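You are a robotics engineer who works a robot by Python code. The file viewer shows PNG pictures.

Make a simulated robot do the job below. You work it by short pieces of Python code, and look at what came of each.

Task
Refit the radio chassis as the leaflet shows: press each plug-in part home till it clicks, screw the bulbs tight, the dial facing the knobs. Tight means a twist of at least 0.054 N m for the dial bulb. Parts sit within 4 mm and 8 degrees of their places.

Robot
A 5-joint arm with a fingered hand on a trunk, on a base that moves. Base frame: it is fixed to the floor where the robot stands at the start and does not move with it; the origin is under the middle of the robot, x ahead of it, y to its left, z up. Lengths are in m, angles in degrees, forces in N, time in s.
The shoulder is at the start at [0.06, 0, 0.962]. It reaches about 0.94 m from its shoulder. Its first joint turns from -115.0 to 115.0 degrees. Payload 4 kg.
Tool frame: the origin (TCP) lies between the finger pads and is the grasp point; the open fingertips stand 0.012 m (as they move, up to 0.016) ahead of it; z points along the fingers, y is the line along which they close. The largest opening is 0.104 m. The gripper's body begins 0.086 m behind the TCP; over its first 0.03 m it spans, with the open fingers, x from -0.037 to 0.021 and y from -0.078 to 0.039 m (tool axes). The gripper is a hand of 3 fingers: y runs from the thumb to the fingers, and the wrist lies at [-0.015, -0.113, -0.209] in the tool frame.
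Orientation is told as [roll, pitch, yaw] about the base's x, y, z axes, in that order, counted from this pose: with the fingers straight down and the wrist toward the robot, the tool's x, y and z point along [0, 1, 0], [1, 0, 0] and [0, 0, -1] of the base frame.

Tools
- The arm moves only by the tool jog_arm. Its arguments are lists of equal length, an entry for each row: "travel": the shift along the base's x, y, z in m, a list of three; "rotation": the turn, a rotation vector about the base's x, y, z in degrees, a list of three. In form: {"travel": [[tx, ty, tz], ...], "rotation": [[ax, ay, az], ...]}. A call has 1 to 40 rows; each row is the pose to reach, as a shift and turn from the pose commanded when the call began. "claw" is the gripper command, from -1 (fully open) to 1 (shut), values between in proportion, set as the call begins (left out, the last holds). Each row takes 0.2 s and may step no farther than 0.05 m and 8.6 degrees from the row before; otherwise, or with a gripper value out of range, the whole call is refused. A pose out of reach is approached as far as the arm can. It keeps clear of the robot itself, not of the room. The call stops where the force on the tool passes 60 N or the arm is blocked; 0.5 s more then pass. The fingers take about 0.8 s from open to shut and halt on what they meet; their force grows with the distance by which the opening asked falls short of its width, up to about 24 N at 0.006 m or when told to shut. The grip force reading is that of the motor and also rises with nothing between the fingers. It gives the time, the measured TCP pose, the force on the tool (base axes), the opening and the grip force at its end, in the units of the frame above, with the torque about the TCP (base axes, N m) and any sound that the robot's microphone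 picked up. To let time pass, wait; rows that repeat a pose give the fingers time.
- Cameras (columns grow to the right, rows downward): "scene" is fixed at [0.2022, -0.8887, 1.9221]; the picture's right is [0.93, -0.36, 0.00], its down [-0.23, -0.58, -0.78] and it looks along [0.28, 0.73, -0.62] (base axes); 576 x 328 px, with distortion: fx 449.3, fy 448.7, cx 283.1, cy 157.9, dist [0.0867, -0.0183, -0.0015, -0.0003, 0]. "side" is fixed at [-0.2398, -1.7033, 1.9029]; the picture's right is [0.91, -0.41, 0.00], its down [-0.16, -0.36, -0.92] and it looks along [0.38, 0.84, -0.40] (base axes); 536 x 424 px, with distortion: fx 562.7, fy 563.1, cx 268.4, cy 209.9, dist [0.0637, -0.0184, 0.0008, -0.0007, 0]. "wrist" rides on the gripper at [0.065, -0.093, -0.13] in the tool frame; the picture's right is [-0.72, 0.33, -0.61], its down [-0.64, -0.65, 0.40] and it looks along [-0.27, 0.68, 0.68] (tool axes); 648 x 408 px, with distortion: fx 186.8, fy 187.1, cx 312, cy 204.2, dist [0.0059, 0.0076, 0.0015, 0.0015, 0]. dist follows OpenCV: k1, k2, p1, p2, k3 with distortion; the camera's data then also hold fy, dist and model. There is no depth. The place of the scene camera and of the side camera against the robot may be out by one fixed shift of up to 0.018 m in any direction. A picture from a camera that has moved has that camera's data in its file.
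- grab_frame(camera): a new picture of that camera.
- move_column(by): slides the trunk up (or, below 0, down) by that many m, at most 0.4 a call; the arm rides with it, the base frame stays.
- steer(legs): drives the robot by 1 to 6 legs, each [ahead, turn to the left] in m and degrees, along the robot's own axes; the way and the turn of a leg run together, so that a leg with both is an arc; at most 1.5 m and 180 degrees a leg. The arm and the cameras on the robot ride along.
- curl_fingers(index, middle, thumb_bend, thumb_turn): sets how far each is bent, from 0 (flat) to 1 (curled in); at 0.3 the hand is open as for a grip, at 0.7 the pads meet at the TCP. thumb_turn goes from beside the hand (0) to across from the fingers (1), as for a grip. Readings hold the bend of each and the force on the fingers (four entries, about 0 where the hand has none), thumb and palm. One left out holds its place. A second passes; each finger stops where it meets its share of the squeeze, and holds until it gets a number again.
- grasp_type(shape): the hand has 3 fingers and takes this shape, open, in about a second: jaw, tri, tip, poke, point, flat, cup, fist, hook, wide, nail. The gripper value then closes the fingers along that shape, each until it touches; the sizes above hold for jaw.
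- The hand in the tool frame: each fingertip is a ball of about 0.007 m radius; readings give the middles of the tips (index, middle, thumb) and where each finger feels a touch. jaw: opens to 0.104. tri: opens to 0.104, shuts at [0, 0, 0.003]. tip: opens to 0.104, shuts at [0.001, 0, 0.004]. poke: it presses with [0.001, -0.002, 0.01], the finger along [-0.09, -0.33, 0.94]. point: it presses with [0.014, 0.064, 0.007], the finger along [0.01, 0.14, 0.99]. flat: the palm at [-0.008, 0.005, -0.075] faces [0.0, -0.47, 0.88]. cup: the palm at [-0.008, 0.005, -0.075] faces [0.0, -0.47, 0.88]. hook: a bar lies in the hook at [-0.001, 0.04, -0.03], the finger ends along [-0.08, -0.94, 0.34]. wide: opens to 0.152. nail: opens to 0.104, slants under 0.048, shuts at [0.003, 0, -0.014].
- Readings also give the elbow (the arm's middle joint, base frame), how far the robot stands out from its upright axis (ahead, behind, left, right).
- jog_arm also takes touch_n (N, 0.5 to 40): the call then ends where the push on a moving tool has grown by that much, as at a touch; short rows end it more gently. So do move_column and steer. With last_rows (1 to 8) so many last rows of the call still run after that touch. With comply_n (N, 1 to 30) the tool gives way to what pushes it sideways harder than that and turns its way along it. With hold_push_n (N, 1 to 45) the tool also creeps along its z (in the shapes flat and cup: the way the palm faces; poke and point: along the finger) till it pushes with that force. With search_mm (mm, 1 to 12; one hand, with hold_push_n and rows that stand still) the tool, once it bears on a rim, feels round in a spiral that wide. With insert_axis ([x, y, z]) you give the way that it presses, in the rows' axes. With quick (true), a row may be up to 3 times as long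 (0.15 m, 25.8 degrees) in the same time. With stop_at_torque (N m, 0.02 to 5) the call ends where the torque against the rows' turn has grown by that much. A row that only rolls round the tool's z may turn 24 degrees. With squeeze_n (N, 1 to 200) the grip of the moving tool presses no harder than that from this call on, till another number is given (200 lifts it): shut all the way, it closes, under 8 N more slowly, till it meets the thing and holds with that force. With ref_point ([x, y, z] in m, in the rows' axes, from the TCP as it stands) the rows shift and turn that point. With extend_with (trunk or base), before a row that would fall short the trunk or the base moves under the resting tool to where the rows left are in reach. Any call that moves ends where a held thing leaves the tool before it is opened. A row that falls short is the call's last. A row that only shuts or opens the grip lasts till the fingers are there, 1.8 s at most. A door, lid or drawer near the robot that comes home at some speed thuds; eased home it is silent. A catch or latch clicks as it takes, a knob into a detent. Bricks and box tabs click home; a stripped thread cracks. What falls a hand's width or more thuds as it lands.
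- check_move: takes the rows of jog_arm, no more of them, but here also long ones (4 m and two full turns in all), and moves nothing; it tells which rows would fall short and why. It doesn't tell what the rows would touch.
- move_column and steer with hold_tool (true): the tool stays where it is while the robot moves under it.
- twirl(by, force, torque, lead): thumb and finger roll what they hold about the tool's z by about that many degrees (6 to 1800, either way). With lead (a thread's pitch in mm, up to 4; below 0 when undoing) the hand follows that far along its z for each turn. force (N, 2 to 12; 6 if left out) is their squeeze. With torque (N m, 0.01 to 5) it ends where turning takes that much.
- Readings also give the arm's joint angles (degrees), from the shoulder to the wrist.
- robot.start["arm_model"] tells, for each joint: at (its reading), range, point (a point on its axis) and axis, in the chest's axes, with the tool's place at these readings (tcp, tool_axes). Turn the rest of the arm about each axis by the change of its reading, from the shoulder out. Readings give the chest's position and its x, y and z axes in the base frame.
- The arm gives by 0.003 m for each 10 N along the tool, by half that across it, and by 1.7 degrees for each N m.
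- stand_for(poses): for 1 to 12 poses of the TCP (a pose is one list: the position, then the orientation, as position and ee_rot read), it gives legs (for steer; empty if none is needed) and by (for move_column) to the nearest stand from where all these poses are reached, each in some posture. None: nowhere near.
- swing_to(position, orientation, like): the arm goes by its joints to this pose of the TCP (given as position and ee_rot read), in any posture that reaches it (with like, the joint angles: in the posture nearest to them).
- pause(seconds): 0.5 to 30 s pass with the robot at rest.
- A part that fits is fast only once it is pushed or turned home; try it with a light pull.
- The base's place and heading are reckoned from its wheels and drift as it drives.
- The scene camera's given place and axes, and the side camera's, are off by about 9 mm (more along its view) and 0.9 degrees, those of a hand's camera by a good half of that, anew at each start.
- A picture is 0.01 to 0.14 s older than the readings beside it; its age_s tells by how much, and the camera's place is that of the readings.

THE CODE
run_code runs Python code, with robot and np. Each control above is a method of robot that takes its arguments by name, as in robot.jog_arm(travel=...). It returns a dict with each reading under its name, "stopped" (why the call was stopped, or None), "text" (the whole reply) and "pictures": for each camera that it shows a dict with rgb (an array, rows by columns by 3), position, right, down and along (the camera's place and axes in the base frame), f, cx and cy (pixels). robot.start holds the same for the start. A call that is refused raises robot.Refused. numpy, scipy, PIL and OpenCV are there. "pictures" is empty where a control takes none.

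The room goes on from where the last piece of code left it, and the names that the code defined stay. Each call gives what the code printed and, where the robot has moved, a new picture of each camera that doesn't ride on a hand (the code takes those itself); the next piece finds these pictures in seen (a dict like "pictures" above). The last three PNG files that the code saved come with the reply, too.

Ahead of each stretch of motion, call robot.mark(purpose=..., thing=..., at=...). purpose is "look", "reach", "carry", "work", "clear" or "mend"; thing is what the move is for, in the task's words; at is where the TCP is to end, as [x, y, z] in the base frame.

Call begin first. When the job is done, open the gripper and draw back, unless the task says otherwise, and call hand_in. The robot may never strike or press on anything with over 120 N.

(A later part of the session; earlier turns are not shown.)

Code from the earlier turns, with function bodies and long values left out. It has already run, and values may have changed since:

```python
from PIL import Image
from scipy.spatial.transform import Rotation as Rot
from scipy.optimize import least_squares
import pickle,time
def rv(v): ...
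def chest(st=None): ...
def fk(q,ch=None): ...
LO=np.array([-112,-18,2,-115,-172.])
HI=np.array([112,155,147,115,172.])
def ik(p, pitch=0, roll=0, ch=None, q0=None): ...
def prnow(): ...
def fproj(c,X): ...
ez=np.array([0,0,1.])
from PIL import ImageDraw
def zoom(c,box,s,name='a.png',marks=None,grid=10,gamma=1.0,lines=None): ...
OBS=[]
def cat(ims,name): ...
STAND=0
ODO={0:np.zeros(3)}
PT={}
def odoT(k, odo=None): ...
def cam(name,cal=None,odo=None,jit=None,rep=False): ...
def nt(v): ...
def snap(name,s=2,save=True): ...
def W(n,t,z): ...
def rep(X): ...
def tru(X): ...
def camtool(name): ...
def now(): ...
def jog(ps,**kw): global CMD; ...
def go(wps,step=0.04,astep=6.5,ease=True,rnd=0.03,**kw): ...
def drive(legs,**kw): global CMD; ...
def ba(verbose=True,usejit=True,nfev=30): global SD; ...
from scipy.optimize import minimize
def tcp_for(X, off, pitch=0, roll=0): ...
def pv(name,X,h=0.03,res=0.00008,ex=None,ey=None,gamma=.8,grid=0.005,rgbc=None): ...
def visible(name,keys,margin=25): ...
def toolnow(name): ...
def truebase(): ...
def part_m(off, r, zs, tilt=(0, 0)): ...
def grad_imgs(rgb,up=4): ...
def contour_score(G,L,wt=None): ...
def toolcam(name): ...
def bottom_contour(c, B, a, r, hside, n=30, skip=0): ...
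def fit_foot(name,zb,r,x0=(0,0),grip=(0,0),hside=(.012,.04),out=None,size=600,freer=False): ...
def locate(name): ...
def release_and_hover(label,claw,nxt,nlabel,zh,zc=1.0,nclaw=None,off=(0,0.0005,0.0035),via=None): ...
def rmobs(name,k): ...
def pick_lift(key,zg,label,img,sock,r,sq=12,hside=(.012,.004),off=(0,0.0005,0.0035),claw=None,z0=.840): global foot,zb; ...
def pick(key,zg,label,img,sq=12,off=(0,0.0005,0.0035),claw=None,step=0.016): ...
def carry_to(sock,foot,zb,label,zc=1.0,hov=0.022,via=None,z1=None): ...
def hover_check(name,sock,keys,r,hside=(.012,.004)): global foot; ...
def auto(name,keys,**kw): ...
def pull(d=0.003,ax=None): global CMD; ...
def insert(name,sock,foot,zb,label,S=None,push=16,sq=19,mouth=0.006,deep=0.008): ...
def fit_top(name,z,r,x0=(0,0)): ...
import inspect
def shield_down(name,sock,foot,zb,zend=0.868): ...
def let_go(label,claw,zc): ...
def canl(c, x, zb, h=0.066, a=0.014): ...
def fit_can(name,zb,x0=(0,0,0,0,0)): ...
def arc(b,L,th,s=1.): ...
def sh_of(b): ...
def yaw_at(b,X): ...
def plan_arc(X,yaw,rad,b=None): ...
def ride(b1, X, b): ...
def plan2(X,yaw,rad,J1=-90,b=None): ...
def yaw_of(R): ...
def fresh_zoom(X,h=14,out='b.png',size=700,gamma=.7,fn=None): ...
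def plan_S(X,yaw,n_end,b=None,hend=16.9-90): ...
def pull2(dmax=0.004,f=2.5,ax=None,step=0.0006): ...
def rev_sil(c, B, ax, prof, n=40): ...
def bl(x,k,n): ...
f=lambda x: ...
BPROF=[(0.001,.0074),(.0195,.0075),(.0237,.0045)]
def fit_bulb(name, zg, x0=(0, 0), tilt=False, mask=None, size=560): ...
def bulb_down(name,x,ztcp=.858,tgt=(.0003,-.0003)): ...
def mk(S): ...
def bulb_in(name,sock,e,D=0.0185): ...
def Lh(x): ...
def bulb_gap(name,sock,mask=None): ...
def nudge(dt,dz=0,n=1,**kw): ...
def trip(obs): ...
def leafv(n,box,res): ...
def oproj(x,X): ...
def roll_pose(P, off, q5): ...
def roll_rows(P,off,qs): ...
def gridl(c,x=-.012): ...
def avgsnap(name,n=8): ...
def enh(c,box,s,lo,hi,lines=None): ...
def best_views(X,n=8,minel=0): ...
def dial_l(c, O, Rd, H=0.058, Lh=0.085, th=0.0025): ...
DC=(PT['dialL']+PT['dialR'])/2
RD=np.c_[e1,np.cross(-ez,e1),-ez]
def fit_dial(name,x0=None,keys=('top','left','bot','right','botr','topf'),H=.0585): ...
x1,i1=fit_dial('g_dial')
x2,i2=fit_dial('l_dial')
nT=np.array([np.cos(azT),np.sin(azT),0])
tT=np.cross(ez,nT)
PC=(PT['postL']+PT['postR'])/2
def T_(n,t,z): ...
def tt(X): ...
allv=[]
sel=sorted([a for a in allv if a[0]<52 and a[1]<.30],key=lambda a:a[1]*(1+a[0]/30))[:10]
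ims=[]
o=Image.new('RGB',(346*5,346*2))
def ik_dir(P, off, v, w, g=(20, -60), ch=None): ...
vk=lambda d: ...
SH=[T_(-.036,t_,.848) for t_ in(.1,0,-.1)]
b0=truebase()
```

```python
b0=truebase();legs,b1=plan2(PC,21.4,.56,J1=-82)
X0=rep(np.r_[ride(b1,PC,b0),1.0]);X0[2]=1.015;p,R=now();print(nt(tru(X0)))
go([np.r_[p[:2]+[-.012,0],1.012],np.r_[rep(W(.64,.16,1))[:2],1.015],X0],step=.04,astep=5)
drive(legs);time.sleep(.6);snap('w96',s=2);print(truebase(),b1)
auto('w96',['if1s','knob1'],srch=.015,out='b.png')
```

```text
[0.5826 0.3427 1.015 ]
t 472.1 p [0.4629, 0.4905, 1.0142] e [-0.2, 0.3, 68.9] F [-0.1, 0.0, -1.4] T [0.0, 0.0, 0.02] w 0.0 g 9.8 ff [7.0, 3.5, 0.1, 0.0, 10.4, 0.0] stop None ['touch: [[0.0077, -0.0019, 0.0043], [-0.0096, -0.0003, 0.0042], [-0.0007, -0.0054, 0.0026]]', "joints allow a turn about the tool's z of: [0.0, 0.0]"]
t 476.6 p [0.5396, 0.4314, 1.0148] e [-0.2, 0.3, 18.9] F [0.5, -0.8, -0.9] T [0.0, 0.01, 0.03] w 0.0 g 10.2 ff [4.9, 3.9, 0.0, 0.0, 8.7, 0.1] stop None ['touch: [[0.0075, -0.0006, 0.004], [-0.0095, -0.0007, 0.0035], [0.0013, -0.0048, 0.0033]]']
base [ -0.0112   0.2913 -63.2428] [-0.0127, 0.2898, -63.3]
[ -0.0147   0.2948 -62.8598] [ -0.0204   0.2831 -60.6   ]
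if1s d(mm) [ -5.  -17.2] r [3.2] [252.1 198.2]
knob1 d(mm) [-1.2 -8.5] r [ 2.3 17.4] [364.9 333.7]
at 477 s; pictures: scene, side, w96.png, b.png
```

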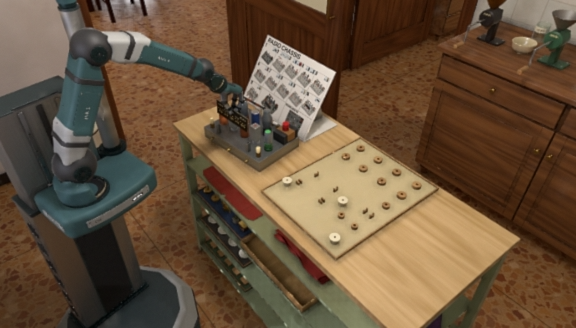

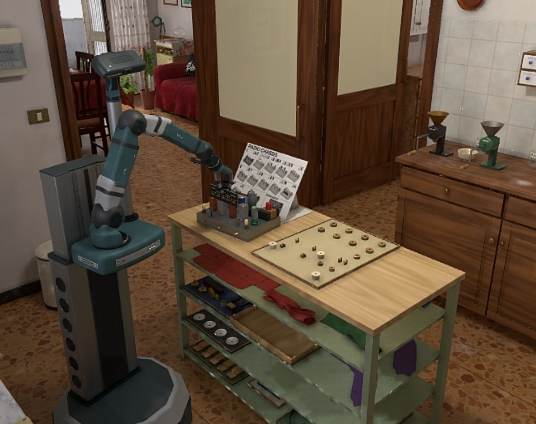

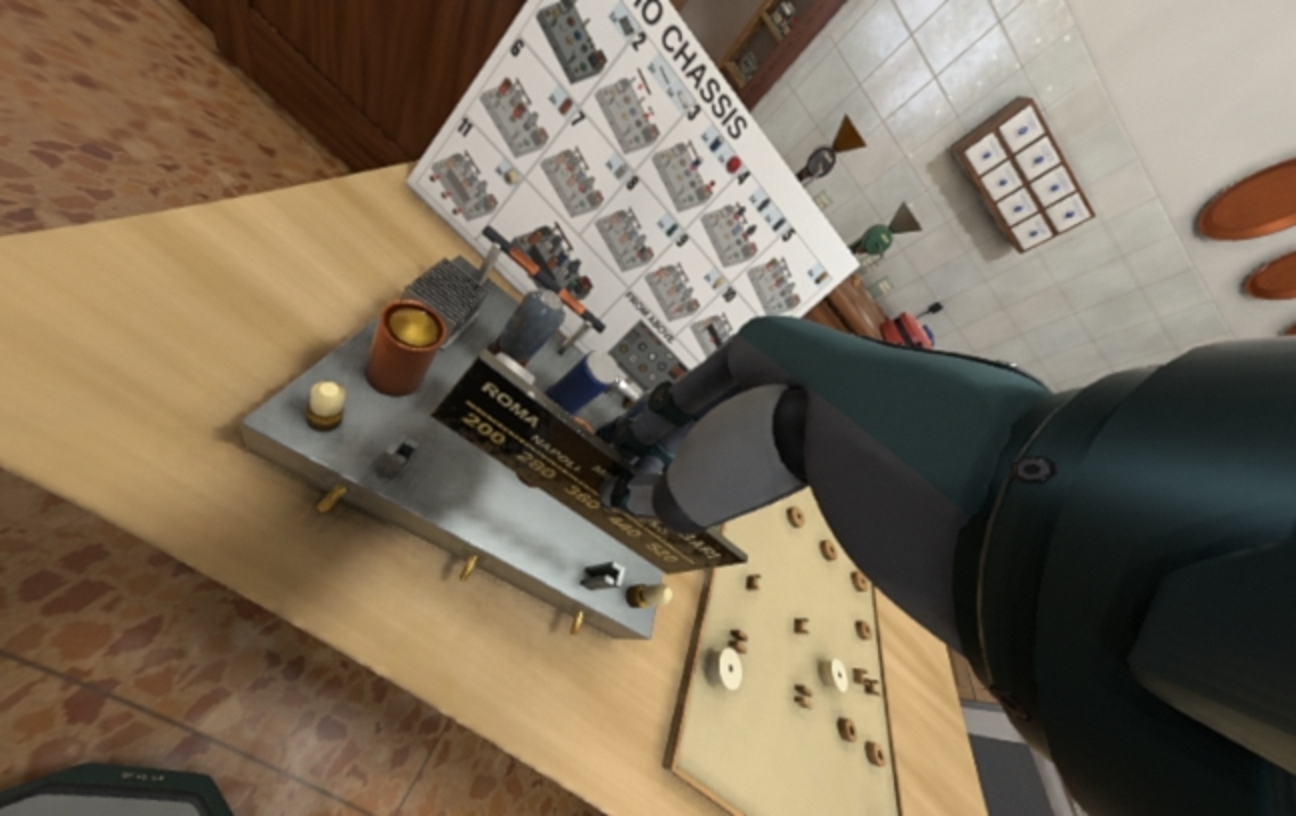

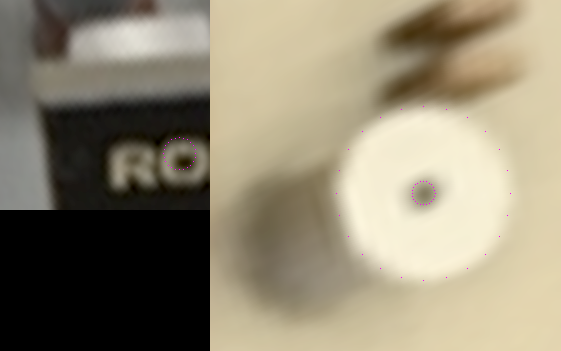

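```python
rmobs('w96','if1s')
CHP=dict(wall=-.0178,half=.158,zs=.848)
def seg(c,A,B,n=20,m=.04): return fproj(c,A+(B-A)*np.linspace(m,1-m,n)[:,None])
def shaft_l(c,t_,P=CHP):
    A=T_(P['wall']-.001,t_,P['zs']);B=T_(-.0345,t_,P['zs']);w=np.cross(nT,A-c['position']);w/=np.linalg.norm(w)
    return [seg(c,A+w*.003,B+w*.003,14),seg(c,A-w*.003,B-w*.003,14)]
def post_l(c,s):
    q=lambda n,t,z:T_(n,s*t,z);o=[]
    for n0,n1,t0,t1,z in[(-.0069,.0069,.0858,.0898,.908),(.0029,.0069,.0778,.0858,.908),(-.0069,-.0029,.0778,.0858,.905)]:
        Pq=[q(n0,t0,z),q(n0,t1,z),q(n1,t1,z),q(n1,t0,z)];o+=[seg(c,Pq[i],Pq[(i+1)%4],6,.1) for i in range(4)]
    return o
def chas_l(c,P=CHP,parts='fblr123LRAB'):
    w,h=P['wall'],P['half'];L=[]
    if 'f' in parts:L.append(seg(c,T_(w,-h,.8697),T_(w,h,.8697),90))
    if 'b' in parts:L.append(seg(c,T_(w,-h,.823),T_(w,h,.823),60))
    if 'l' in parts:L+=[seg(c,T_(w,h,.8697),T_(w+.04,h,.8697),20),seg(c,T_(w,h,.8697),T_(w,h,.823),12)]
    if 'r' in parts:L+=[seg(c,T_(w,-h,.8697),T_(w,-h,.823),20)]
    for i,t_ in enumerate((.1,0,-.1)):
        if str(i+1) in parts:L+=shaft_l(c,t_,P)
    if 'L' in parts:L+=post_l(c,1)
    if 'R' in parts:L+=post_l(c,-1)
    for k,n in(('A','bh1'),('B','bh2')):
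        if k in parts:L.append(rev_sil(c,PT[n]+[0,0,.0053],ez,BPROF,20))
    return [l[(l[:,0]>2)&(l[:,0]<645)&(l[:,1]>2)&(l[:,1]<405)] for l in L if ((l[:,0]>2)&(l[:,0]<645)&(l[:,1]>2)&(l[:,1]<405)).sum()>3]
def shiftcam(c,x,piv=None):
    piv=PC if piv is None else piv;Q=rv(np.array(x[3:6]) if len(x)>4 else [0,0,x[3]]);d=dict(c)
    d['position']=Q@(np.array(c['position'])-piv)+piv+np.array(x[:3])/1000
    for k in('right','down','along'):d[k]=Q@np.array(c[k])
    return d
def reg(name,parts,x0=(0,0,0,0),spread=1.0,prior=(3,3,.8,.4),n=8,pw=1.0):
    c=cam(name);G=grad_imgs(c['rgb']);x0=np.array(x0,float);sc=np.array([1,1,.7,.25]);rng=np.random.default_rng(1);best=None
    f=lambda y:-contour_score(G,chas_l(shiftcam(c,x0+y*sc),parts=parts))+pw*np.sum((y*sc/np.array(prior))**2)
    for k in range(n):
        y0=rng.normal(size=4)*(spread if k else 0);s=minimize(f,y0,method='Nelder-Mead',options=dict(xatol=.03,fatol=.02,initial_simplex=np.vstack([y0,y0+np.eye(4)*.7])))
        if best is None or s.fun<best.fun:best=s
    x=x0+best.x*sc;return x,shiftcam(c,x)
ims=[]
for n,pp in(('w61','fbl123LR'),('w70','fbr123LR'),('w64','fl123LR')):
    x,c=reg(n,pp,n=3);print(n,x);L=chas_l(c,parts=pp);A=np.vstack(L);b=(int(A[:,0].min())-8,int(A[:,1].min())-8,int(A[:,0].max())+8,int(A[:,1].max())+8);zoom(c,b,min(1500/(b[2]-b[0]),1100/(b[3]-b[1])),'abc'[len(ims)]+'.png',lines=L,grid=0);ims.append(0)
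```

```text
w61 [ 0.5443 -0.2735 -0.6819 -0.0219]
w70 [ 0.3219 -0.2889 -0.1519  0.07  ]
w64 [ 0.6348 -1.079  -1.3635 -0.0407]
at 477 s; pictures: a.png, b.png, c.png
```

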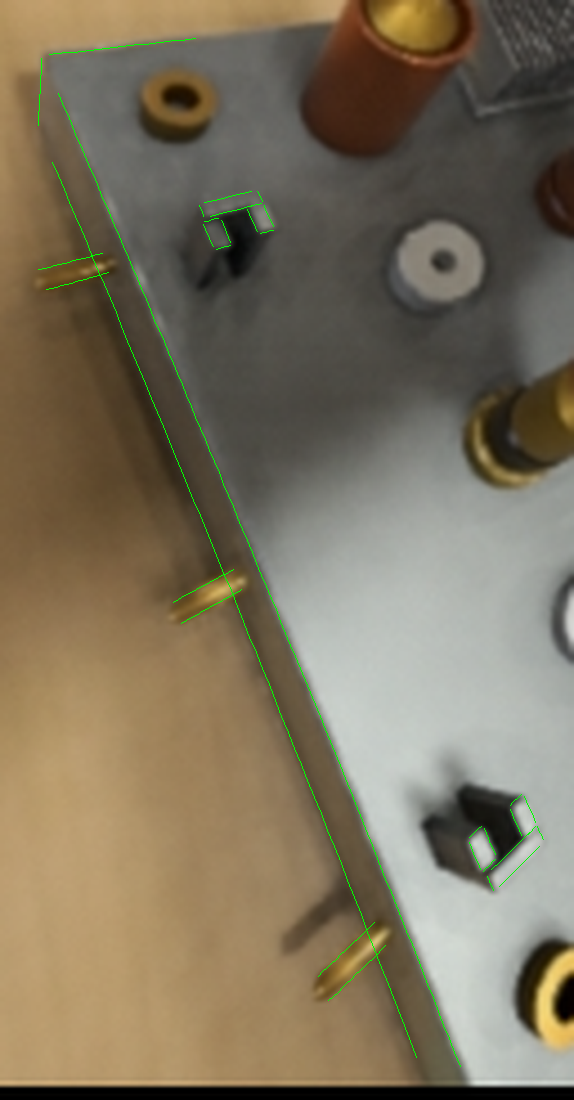

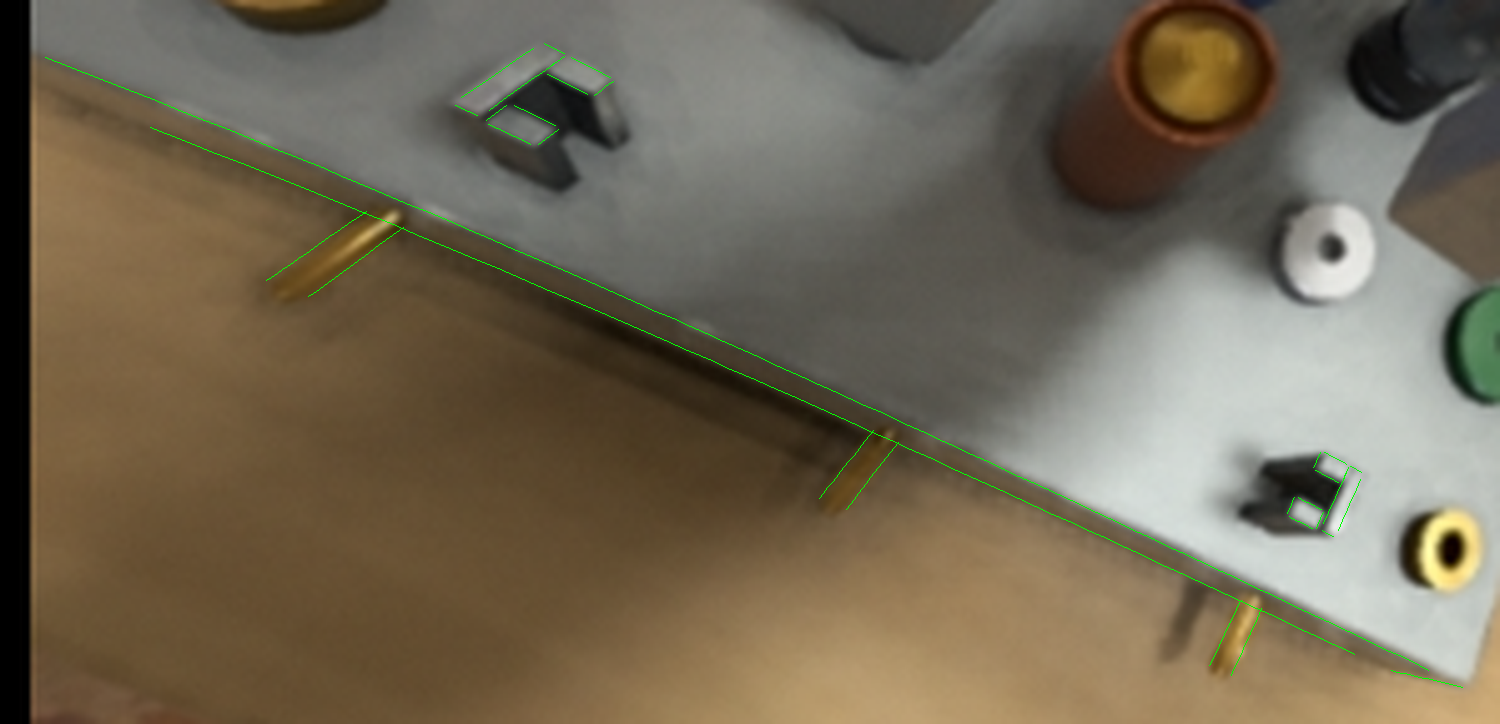

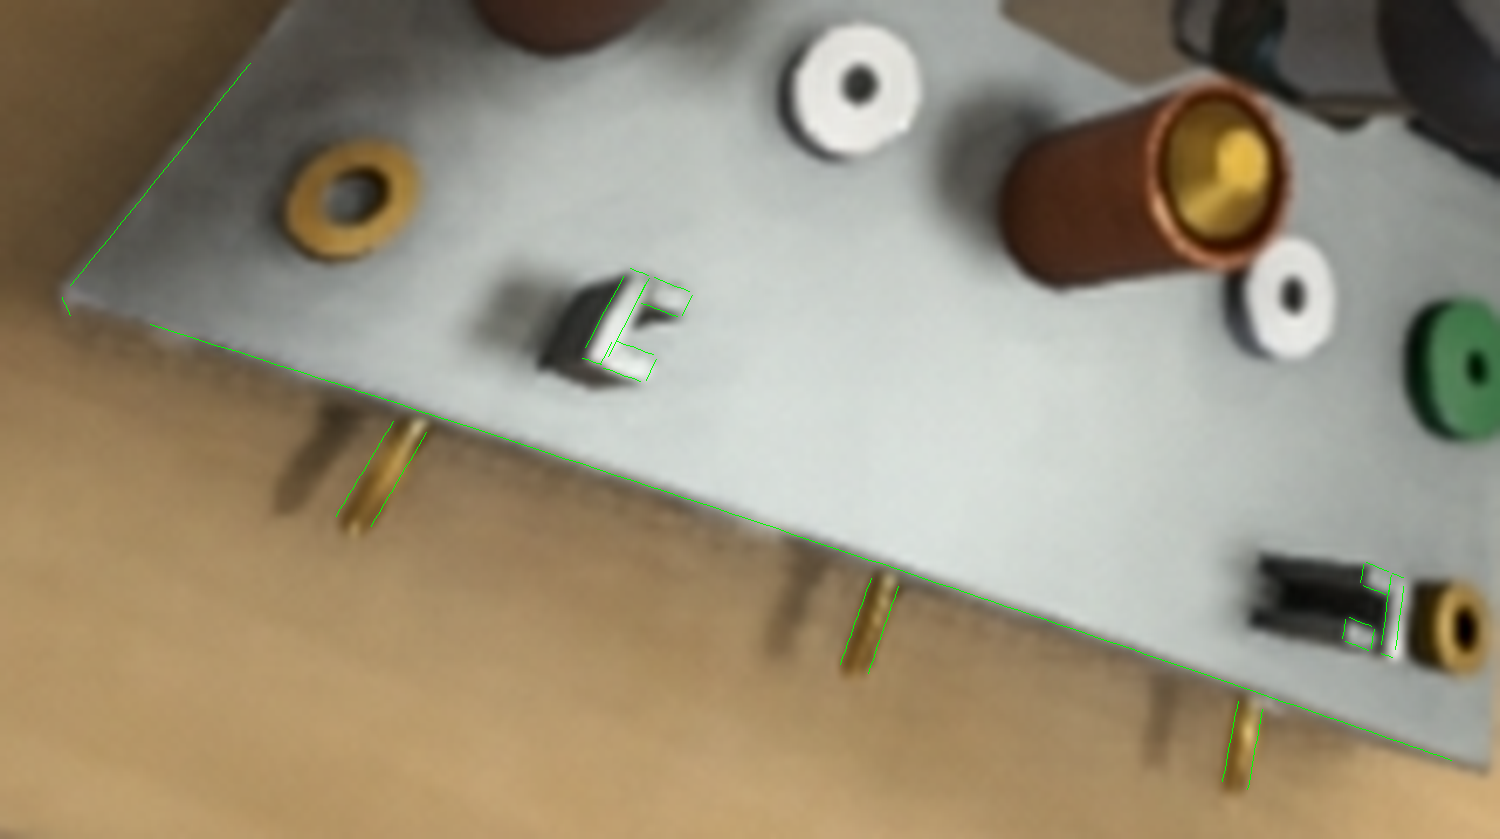

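```python
VP={'vA':T_(-.018,.158,.8697),'vB':T_(-.018,-.158,.8697),'vC':T_(-.036,0,.848),'vL':T_(0,.0858,.908),'vR':T_(0,-.0858,.908)}
OBS.append(('w96','chFLtop',121.3,211.8,1.));OBS.append(('w96','chFRbot',324.8,318.3,1.));ba(False);print(ODO[STAND])
x,c=reg('w96','fblr123LRAB',spread=1.5);print(x)
L=chas_l(c);zoom(c,(110,170,380,330),5.5,'a.png',lines=L,grid=0)
def adopt(name,c):
    # write the registered view into the stand's odometry and this picture's pose
    rmobs(name,'chFLtop');rmobs(name,'chFRbot')
    for k in('bh1','bh2','yel1','green','yel2'):
        u,v=fproj(c,PT[k])[0]
        if 0<u<648 and 0<v<408: rmobs(name,k);OBS.append((name,k,u,v,.3))
    ba(False)
adopt('w96',c);print(ODO[STAND],truebase(),yaw_at(truebase(),PC))
xd,I=fit_dial('w96',x2);I.save('b.png');print(xd)
```

```text
[-0.0048  0.0006  1.422 ]
[ 0.0413 -0.4248 -0.9819  0.0656]
[-0.0045 -0.0009  1.5262] [ -0.0157   0.2904 -61.7166] (np.float64(20.886082285286623), np.float64(0.5540181199714352))
[-0.0012 -0.0007 -0.0067  1.5653  2.2221 -4.0597]
at 477 s; pictures: a.png, b.png
```

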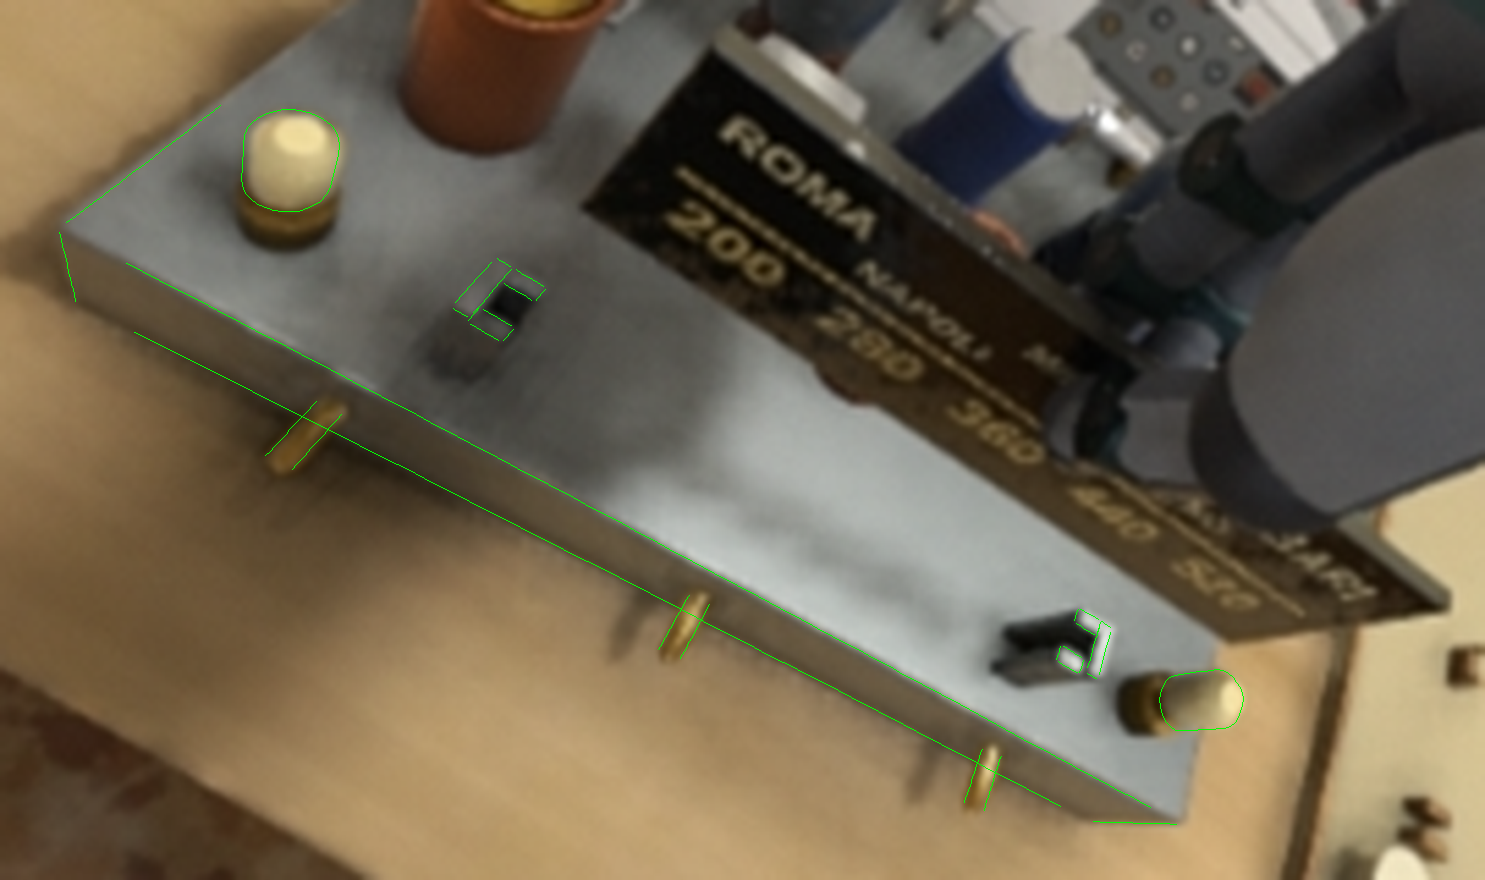

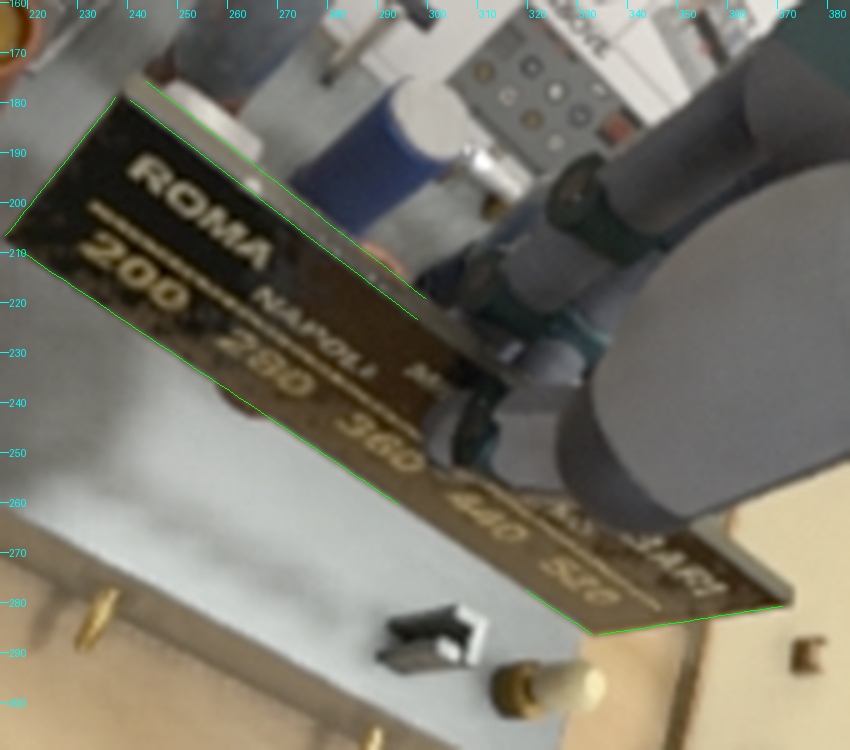

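```python
def dial_l(c,O,Rd,H=.0585,Lh=.085,th=.0025):
    P=lambda a,b,d:O+Rd@[a*Lh,b*th,d*H]
    sg=lambda A,B,n=24:fproj(c,A+(B-A)*np.linspace(.03,.97,n)[:,None])
    return dict(top=sg(P(1,1,0),P(.25,1,0)),left=sg(P(1,-1,0),P(1,-1,1)),bot=sg(P(1,-1,1),P(-1,-1,1),60),right=sg(P(-1,-1,0),P(-1,-1,1),30),topf=sg(P(1,-1,0),P(.25,-1,0)),endtop=sg(P(1,1,0),P(1,-1,0),5),
      topr=sg(P(-.72,1,0),P(-1,1,0),16),topfr=sg(P(-.72,-1,0),P(-1,-1,0),16),endr=sg(P(-1,1,0),P(-1,-1,0),4))
KD=('top','left','bot','right','topf','endtop','topr','topfr','endr')
xg,I0=fit_dial('g_dial',x1,keys=('top','left','right','topf','endtop','topr','topfr','endr','bot'));print('in stand',xg)
p,R=locate('g_dial');print('expected',R.T@(DC-p),np.degrees(Rot.from_matrix(R.T@RD).as_rotvec()))
xd,I=fit_dial('w96',xd,keys=KD);print(xd);cat([I0,I],'a.png')
p,R=locate('w96')
def dl(c):
    O=p+R@xd[:3];Rd=R@rv(xd[3:]);q=[O+Rd@[a*.085,0,d*.0585] for a,d in((1,0),(1,1),(-1,1),(-1,0),(1,0))];return [fproj(c,np.array(q))]
fresh_zoom(p+[0,0,-.02],h=24,fn=dl)
```

```text
in stand [-0.0005 -0.0021 -0.0075 -1.8611 -0.2662  0.5804]
Traceback (most recent call last):
  File "code199", line 8, in <module>
    p,R=locate('g_dial');print('expected',R.T@(DC-p),np.degrees(Rot.from_matrix(R.T@RD).as_rotvec()))
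        ~~~~~~^^^^^^^^^^
  File "code66", line 7, in locate
    s=least_squares(f,np.zeros(6),loss='soft_l1',f_scale=2,x_scale=[.001]*3+[.1]*3);c=cam(name,jit={name:s.x})
  File "code66", line 6, in f
    def f(j): return np.r_[((fproj(cam(name,jit={name:j}),X)-uv)/sg).ravel(),j/([.0012]*3+[.12]*3)]
                             ~~~~~^^^^^^^^^^^^^^^^^^^^^^^^^^
  File "code8", line 8, in fproj
    Y=(np.atleast_2d(X)-c['position'])@Rc(c); z=np.maximum(Y[:,2],1e-4)
       ~~~~~~~~~~~~~~~~^~~~~~~~~~~~~~
ValueError: operands could not be broadcast together with shapes (1,0) (3,)
at 477 s; pictures: none, as the robot has not moved
```

```python
p,R=camtool('g_dial');print('expected',R.T@(DC-p),np.degrees(Rot.from_matrix(R.T@RD).as_rotvec()))
xd,I=fit_dial('w96',xd,keys=KD);print(xd);cat([I0,I],'a.png')
p,R=locate('w96')
def dl(c):
    O=p+R@xd[:3];Rd=R@rv(xd[3:]);q=[O+Rd@[a*.085,0,d*.0585] for a,d in((1,0),(1,1),(-1,1),(-1,0),(1,0))];return [fproj(c,np.array(q))]
fresh_zoom(p+[0,0,-.02],h=24,fn=dl)
```

```text
expected [ 0.0005 -0.0002 -0.0093] [ 0.2801 -0.0924  0.7166]
[-0.0012 -0.0009 -0.0068  1.422   2.3301 -4.0925]
at 477 s; pictures: a.png, b.png
```

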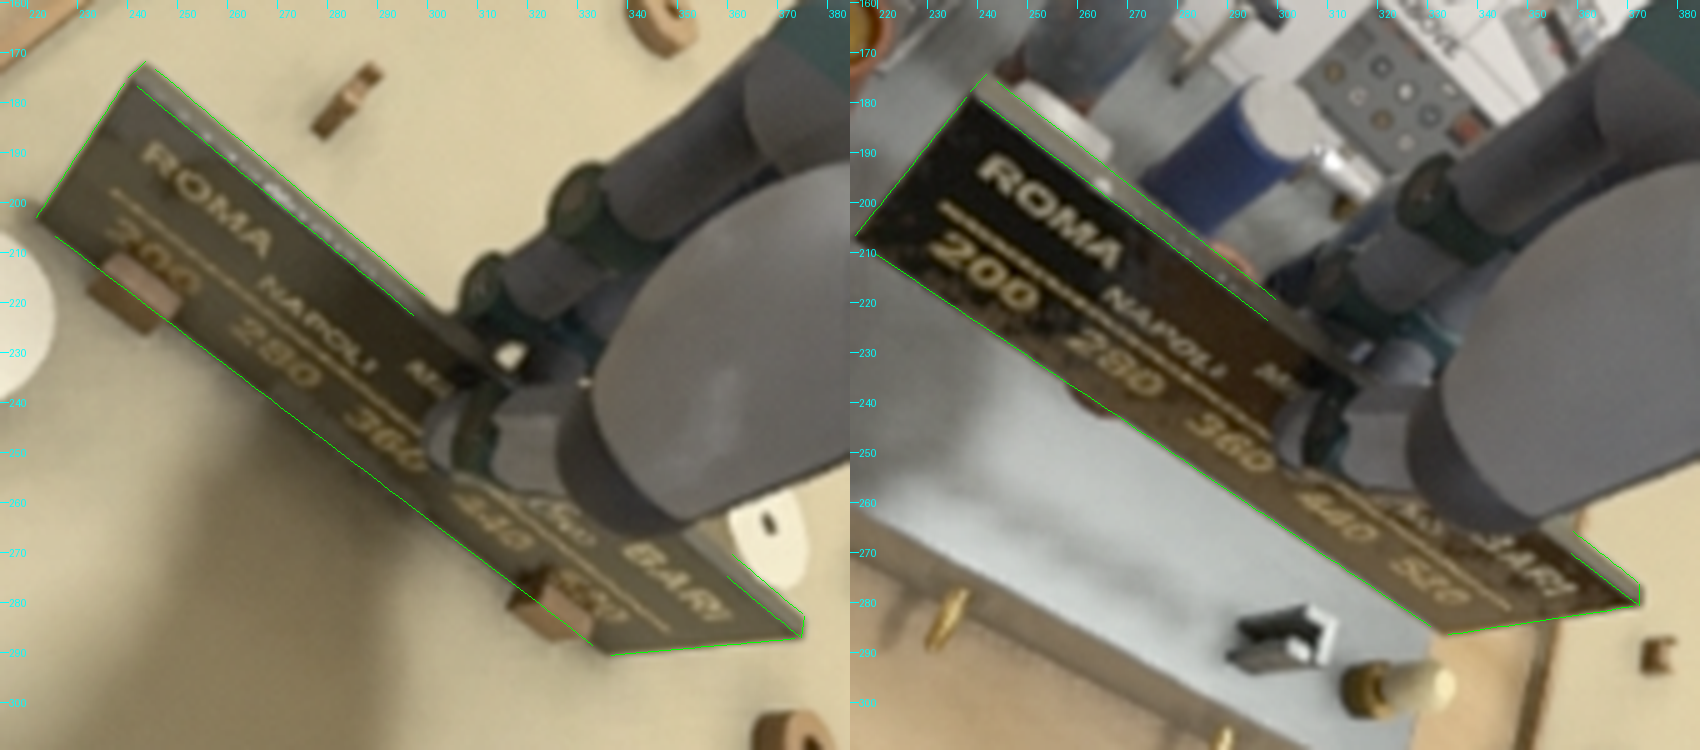

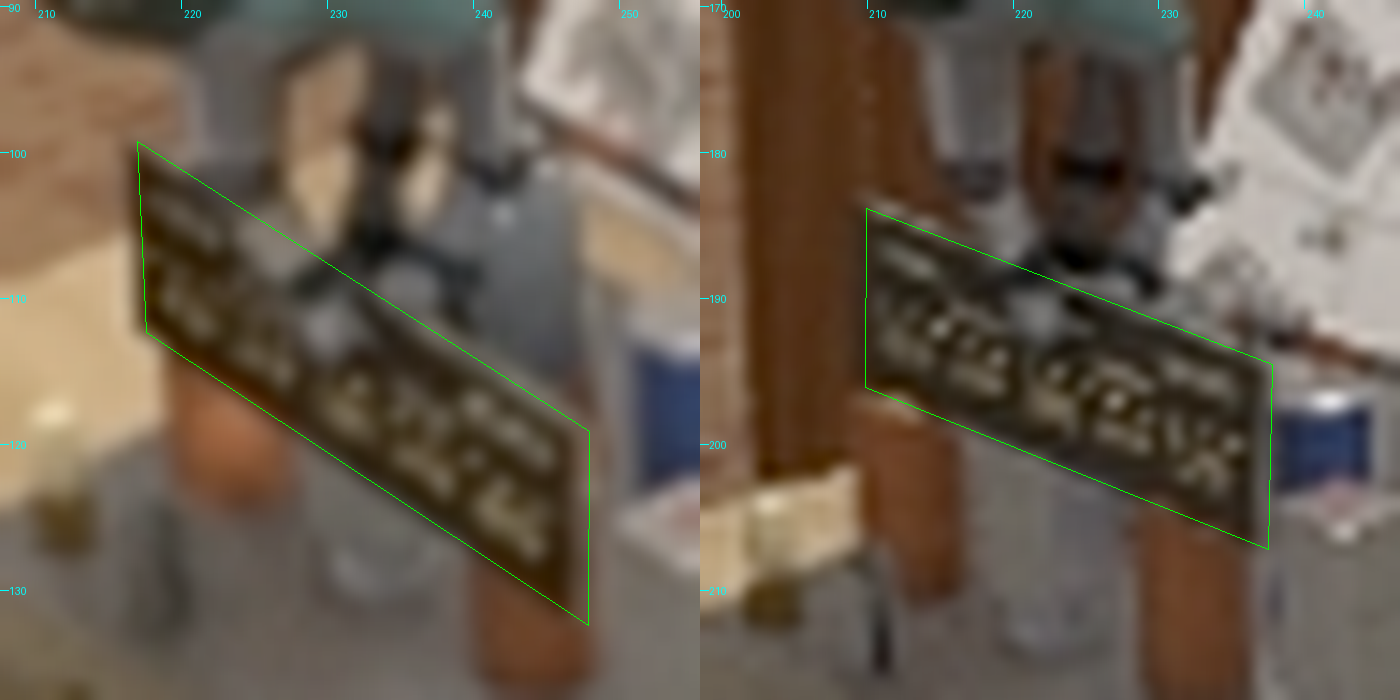

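```python
DB=np.array([.0009,-.0013,-.0018])
def dial_pts(xd):
    O=xd[:3]+DB;Rd=rv(xd[3:]);return [O+Rd@[a*.085,0,.0585] for a in(1,-1)]
bl_,br_=dial_pts(xd);print(bl_,br_)
mid=(bl_+br_)/2;h=tcp_for(T_(-.0003,.0003,.908+.0035+.003),mid);p,R=now()
q,_=ik(h);Rr=odoT(STAND)[0]@fk(q)[1];print([np.round(tt(tru(h)+Rr@b)*1000,1) for b in(bl_,br_)])
go([np.r_[h[:2],p[2]-.025],h],rnd=.008,step=.02);time.sleep(.6);avgsnap('w97',3)
def dial_check(name,xd,parts='fblr123LRAB'):
    x,c=reg(name,parts,n=4);xd,I=fit_dial(name,xd,keys=KD);p,R=camtool(name);Q=rv([0,0,x[3]]);p2=Q@(p-PC)+PC+x[:3]/1000;R2=Q@R
    B=[tt(p2+R2@b)*1000-[0,s*85.,908] for b,s in zip(dial_pts(xd),(1,-1))];print('reg',x,'dial',xd,'\nleft corner',np.round(B[0],1),'right corner',np.round(B[1],1),'cmd-meas',np.round((tt(tru(now()[0]))-tt(p2))*1000,1))
    ims=[]
    for s,b in zip((1,-1),dial_pts(xd)):
        u,v=fproj(c,T_(0,s*.085,.908))[0].astype(int);ims.append(zoom(c,(u-16,v-16,u+16,v+16),22,None,gamma=.6,grid=5,lines=post_l(c,s)))
    cat(ims,'a.png');return xd,B
xd,B=dial_check('w97',xd)
```

```text
[ 0.0867 -0.0098  0.0463] [-0.0827  0.0023  0.0533]
[array([ -0.3,  85.2, 918. ]), array([ -0.3, -84.6, 911. ])]
t 477.8 p [0.5377, 0.4354, 0.9623] e [0.0, 0.0, 19.1] F [0.2, -0.2, -1.0] T [0.0, 0.03, -0.03] w 0.0 g 10.2 ff [5.0, 3.8, 0.0, 0.0, 8.8, 0.0] stop None ['touch: [[0.0083, -0.0008, 0.0041], [-0.0091, -0.0004, 0.0041], [0.0018, -0.0046, 0.003]]', "joints allow a turn about the tool's z of: [0.0, 0.0]"]
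reg [-0.4599 -0.4671  0.4178 -0.2022] dial [-0.001  -0.0007 -0.0066  1.7015  2.1174 -4.005 ] 
left corner [-0.6  0.2  7.3] right corner [-1.3  0.3  0.7] cmd-meas [ 0.7 -0.   1.6]
at 478 s; pictures: scene, side, a.png
```

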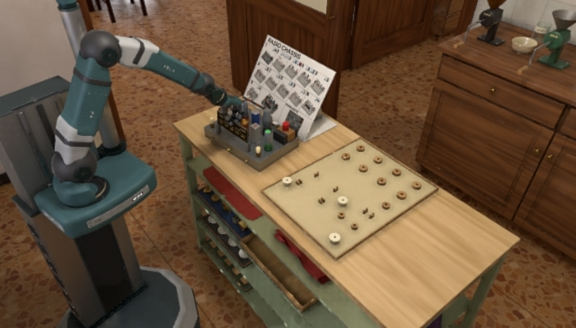

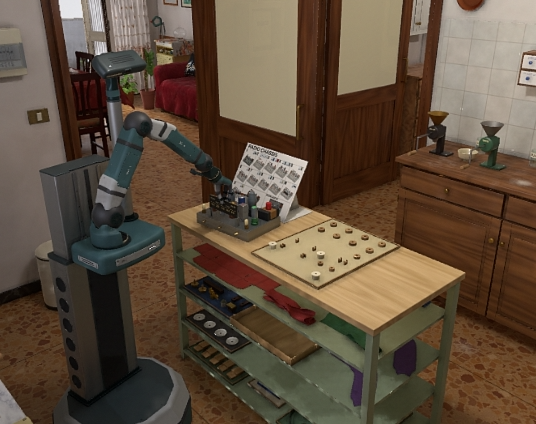

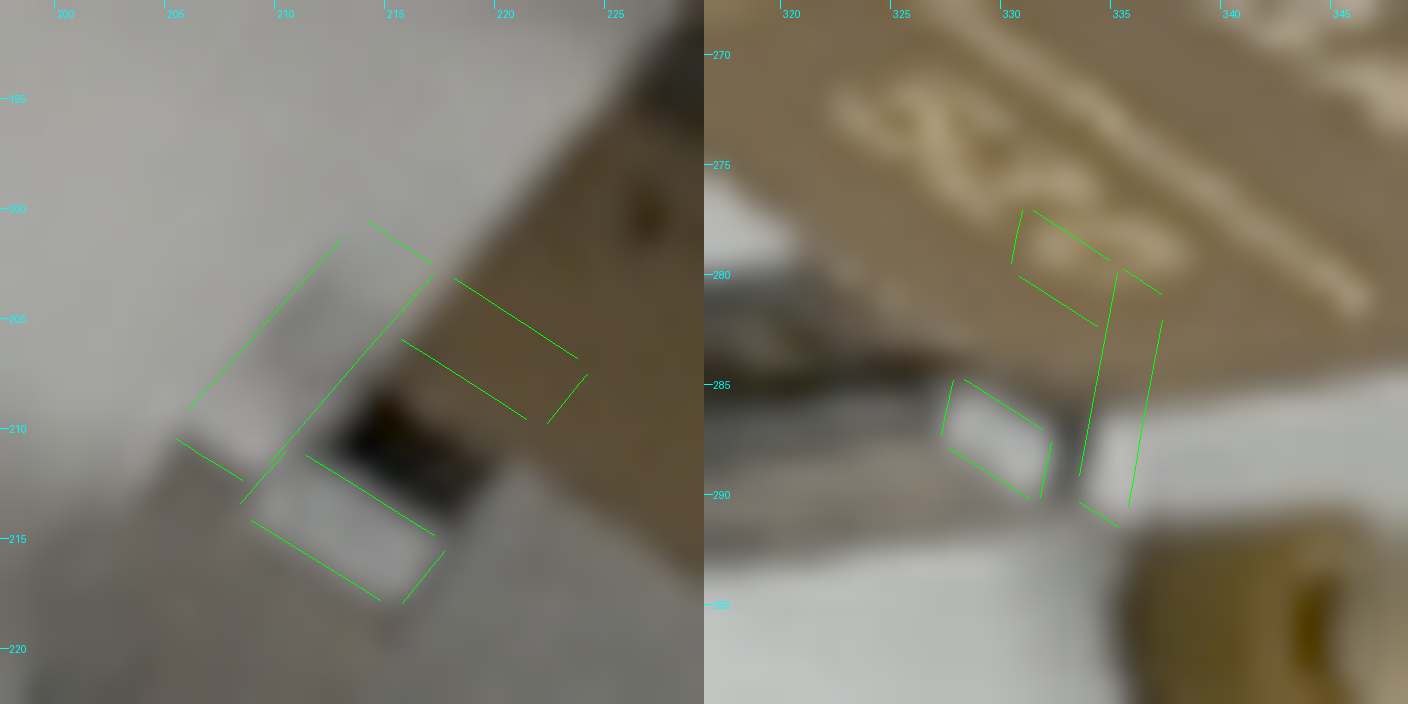

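```python
def cmove(steps,**kw):
    # steps: cumulative (n,t,z) in mm, chassis axes
    p,R=now();Q,_=odoT(STAND);pr=prnow();Ra=fk(ik(p,*pr)[0])[1];ps=[]
    for s in steps:
        d=Q.T@(nT*s[0]+tT*s[1]+ez*s[2])/1000;ps.append((p+d,fk(ik(p+d,*pr)[0])[1]@Ra.T@R))
    return jog(ps,**kw)
robot.mark(purpose='work',thing='dial',at=(now()[0]-[0,0,.042]).tolist())
r=cmove([(.2,.3,-1.5),(.6,.3,-3),(1.2,.3,-3.8),(1.2,.3,-5),(1.0,.2,-6.5)],touch_n=2.5);time.sleep(.4);avgsnap('w98',3);xd,B=dial_check('w98',xd)
```

```text
t 479.7 p [0.5392, 0.4373, 0.9583] e [0.1, 0.0, 19.1] F [-0.1, -0.2, 1.6] T [-0.01, -0.02, 0.05] w 0.0015 g 10.1 ff [5.1, 4.0, 0.0, 0.0, 9.2, 0.0] stop stopped in row 5: the force on the tool changed by as much as was asked; the commanded pose now lies on the row's line, as far along as the tool got ['touch: [[0.0082, -0.0001, 0.0042], [-0.0094, 0.0002, 0.0028], [0.0003, -0.0053, 0.0031]]', "joints allow a turn about the tool's z of: [0.0, 0.0]", "stopped in row 5: the force on the tool changed by as much as was asked; the commanded pose now lies on the row's line, as far along as the tool got"]
reg [-1.8202 -1.1492  0.0717 -0.0186] dial [-0.0006  0.0036 -0.0033 -2.8543  2.2581 -1.6353] 
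left corner [11.8  0.9  0.4] right corner [ 4.7  1.2 -6.5] cmd-meas [3.2 0.2 0. ]
at 480 s; pictures: scene, side, a.png
```

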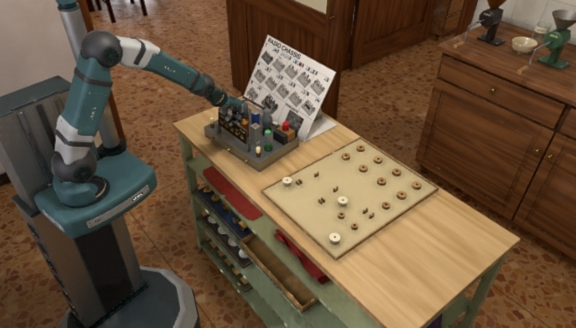

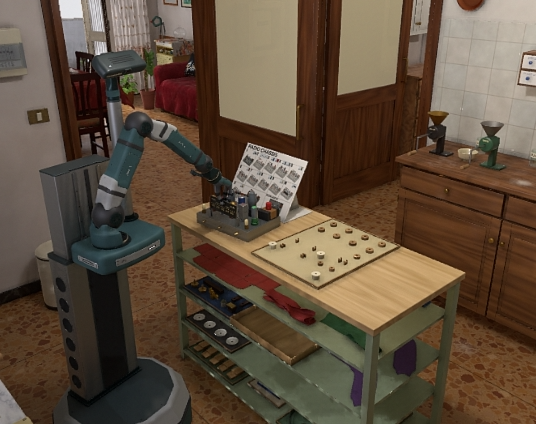

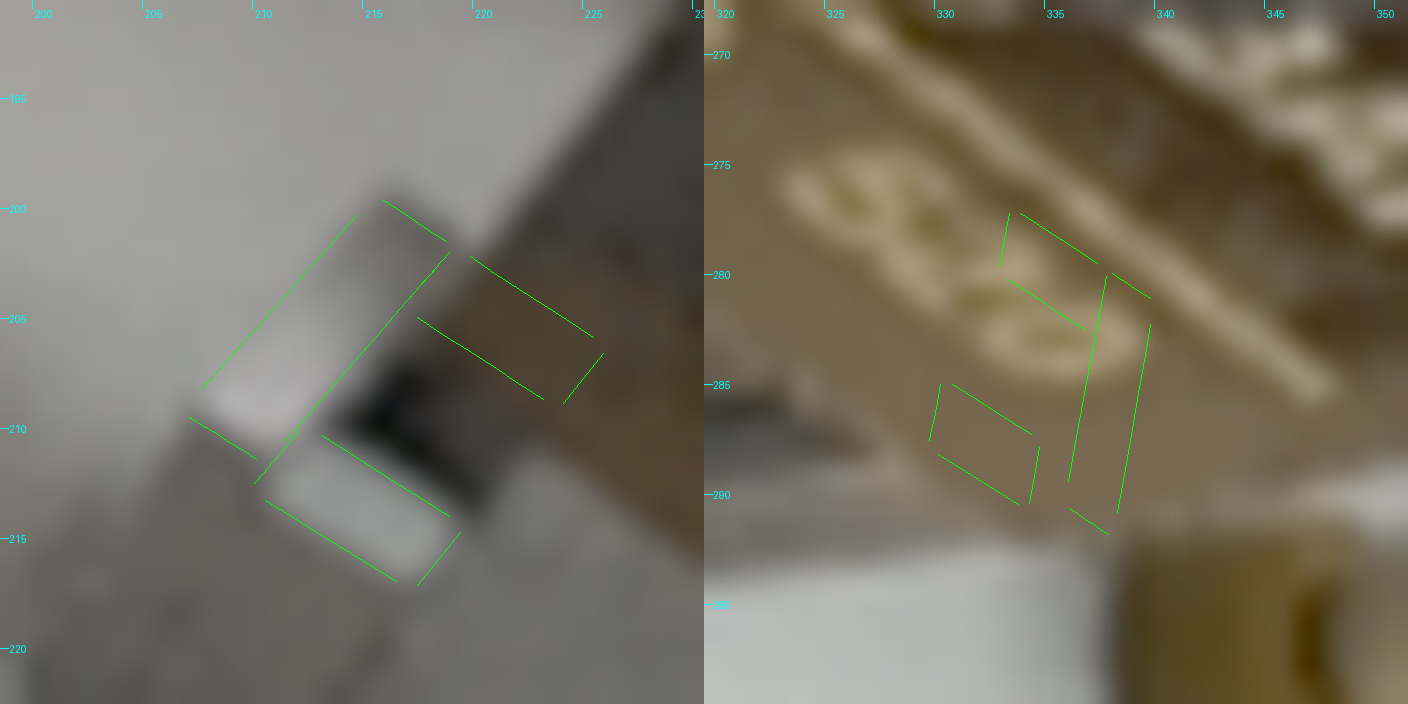

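```python
x_,I=fit_dial('w98',np.array([-.001,-.001,-.007,4,2,-1.5]),keys=KD);print(x_)
cat([zoom(toolcam('w97'),(195,160,385,310),4.5,None,gamma=.7),zoom(toolcam('w98'),(195,160,385,310),4.5,None,gamma=.7)],'a.png');I.save('b.png')
fresh_zoom(PC+[0,0,.015],h=24,out='c.png')
```

```text
[-0.0006  0.0006 -0.0068  5.0988  0.7746 -0.5655]
at 480 s; pictures: a.png, b.png, c.png
```

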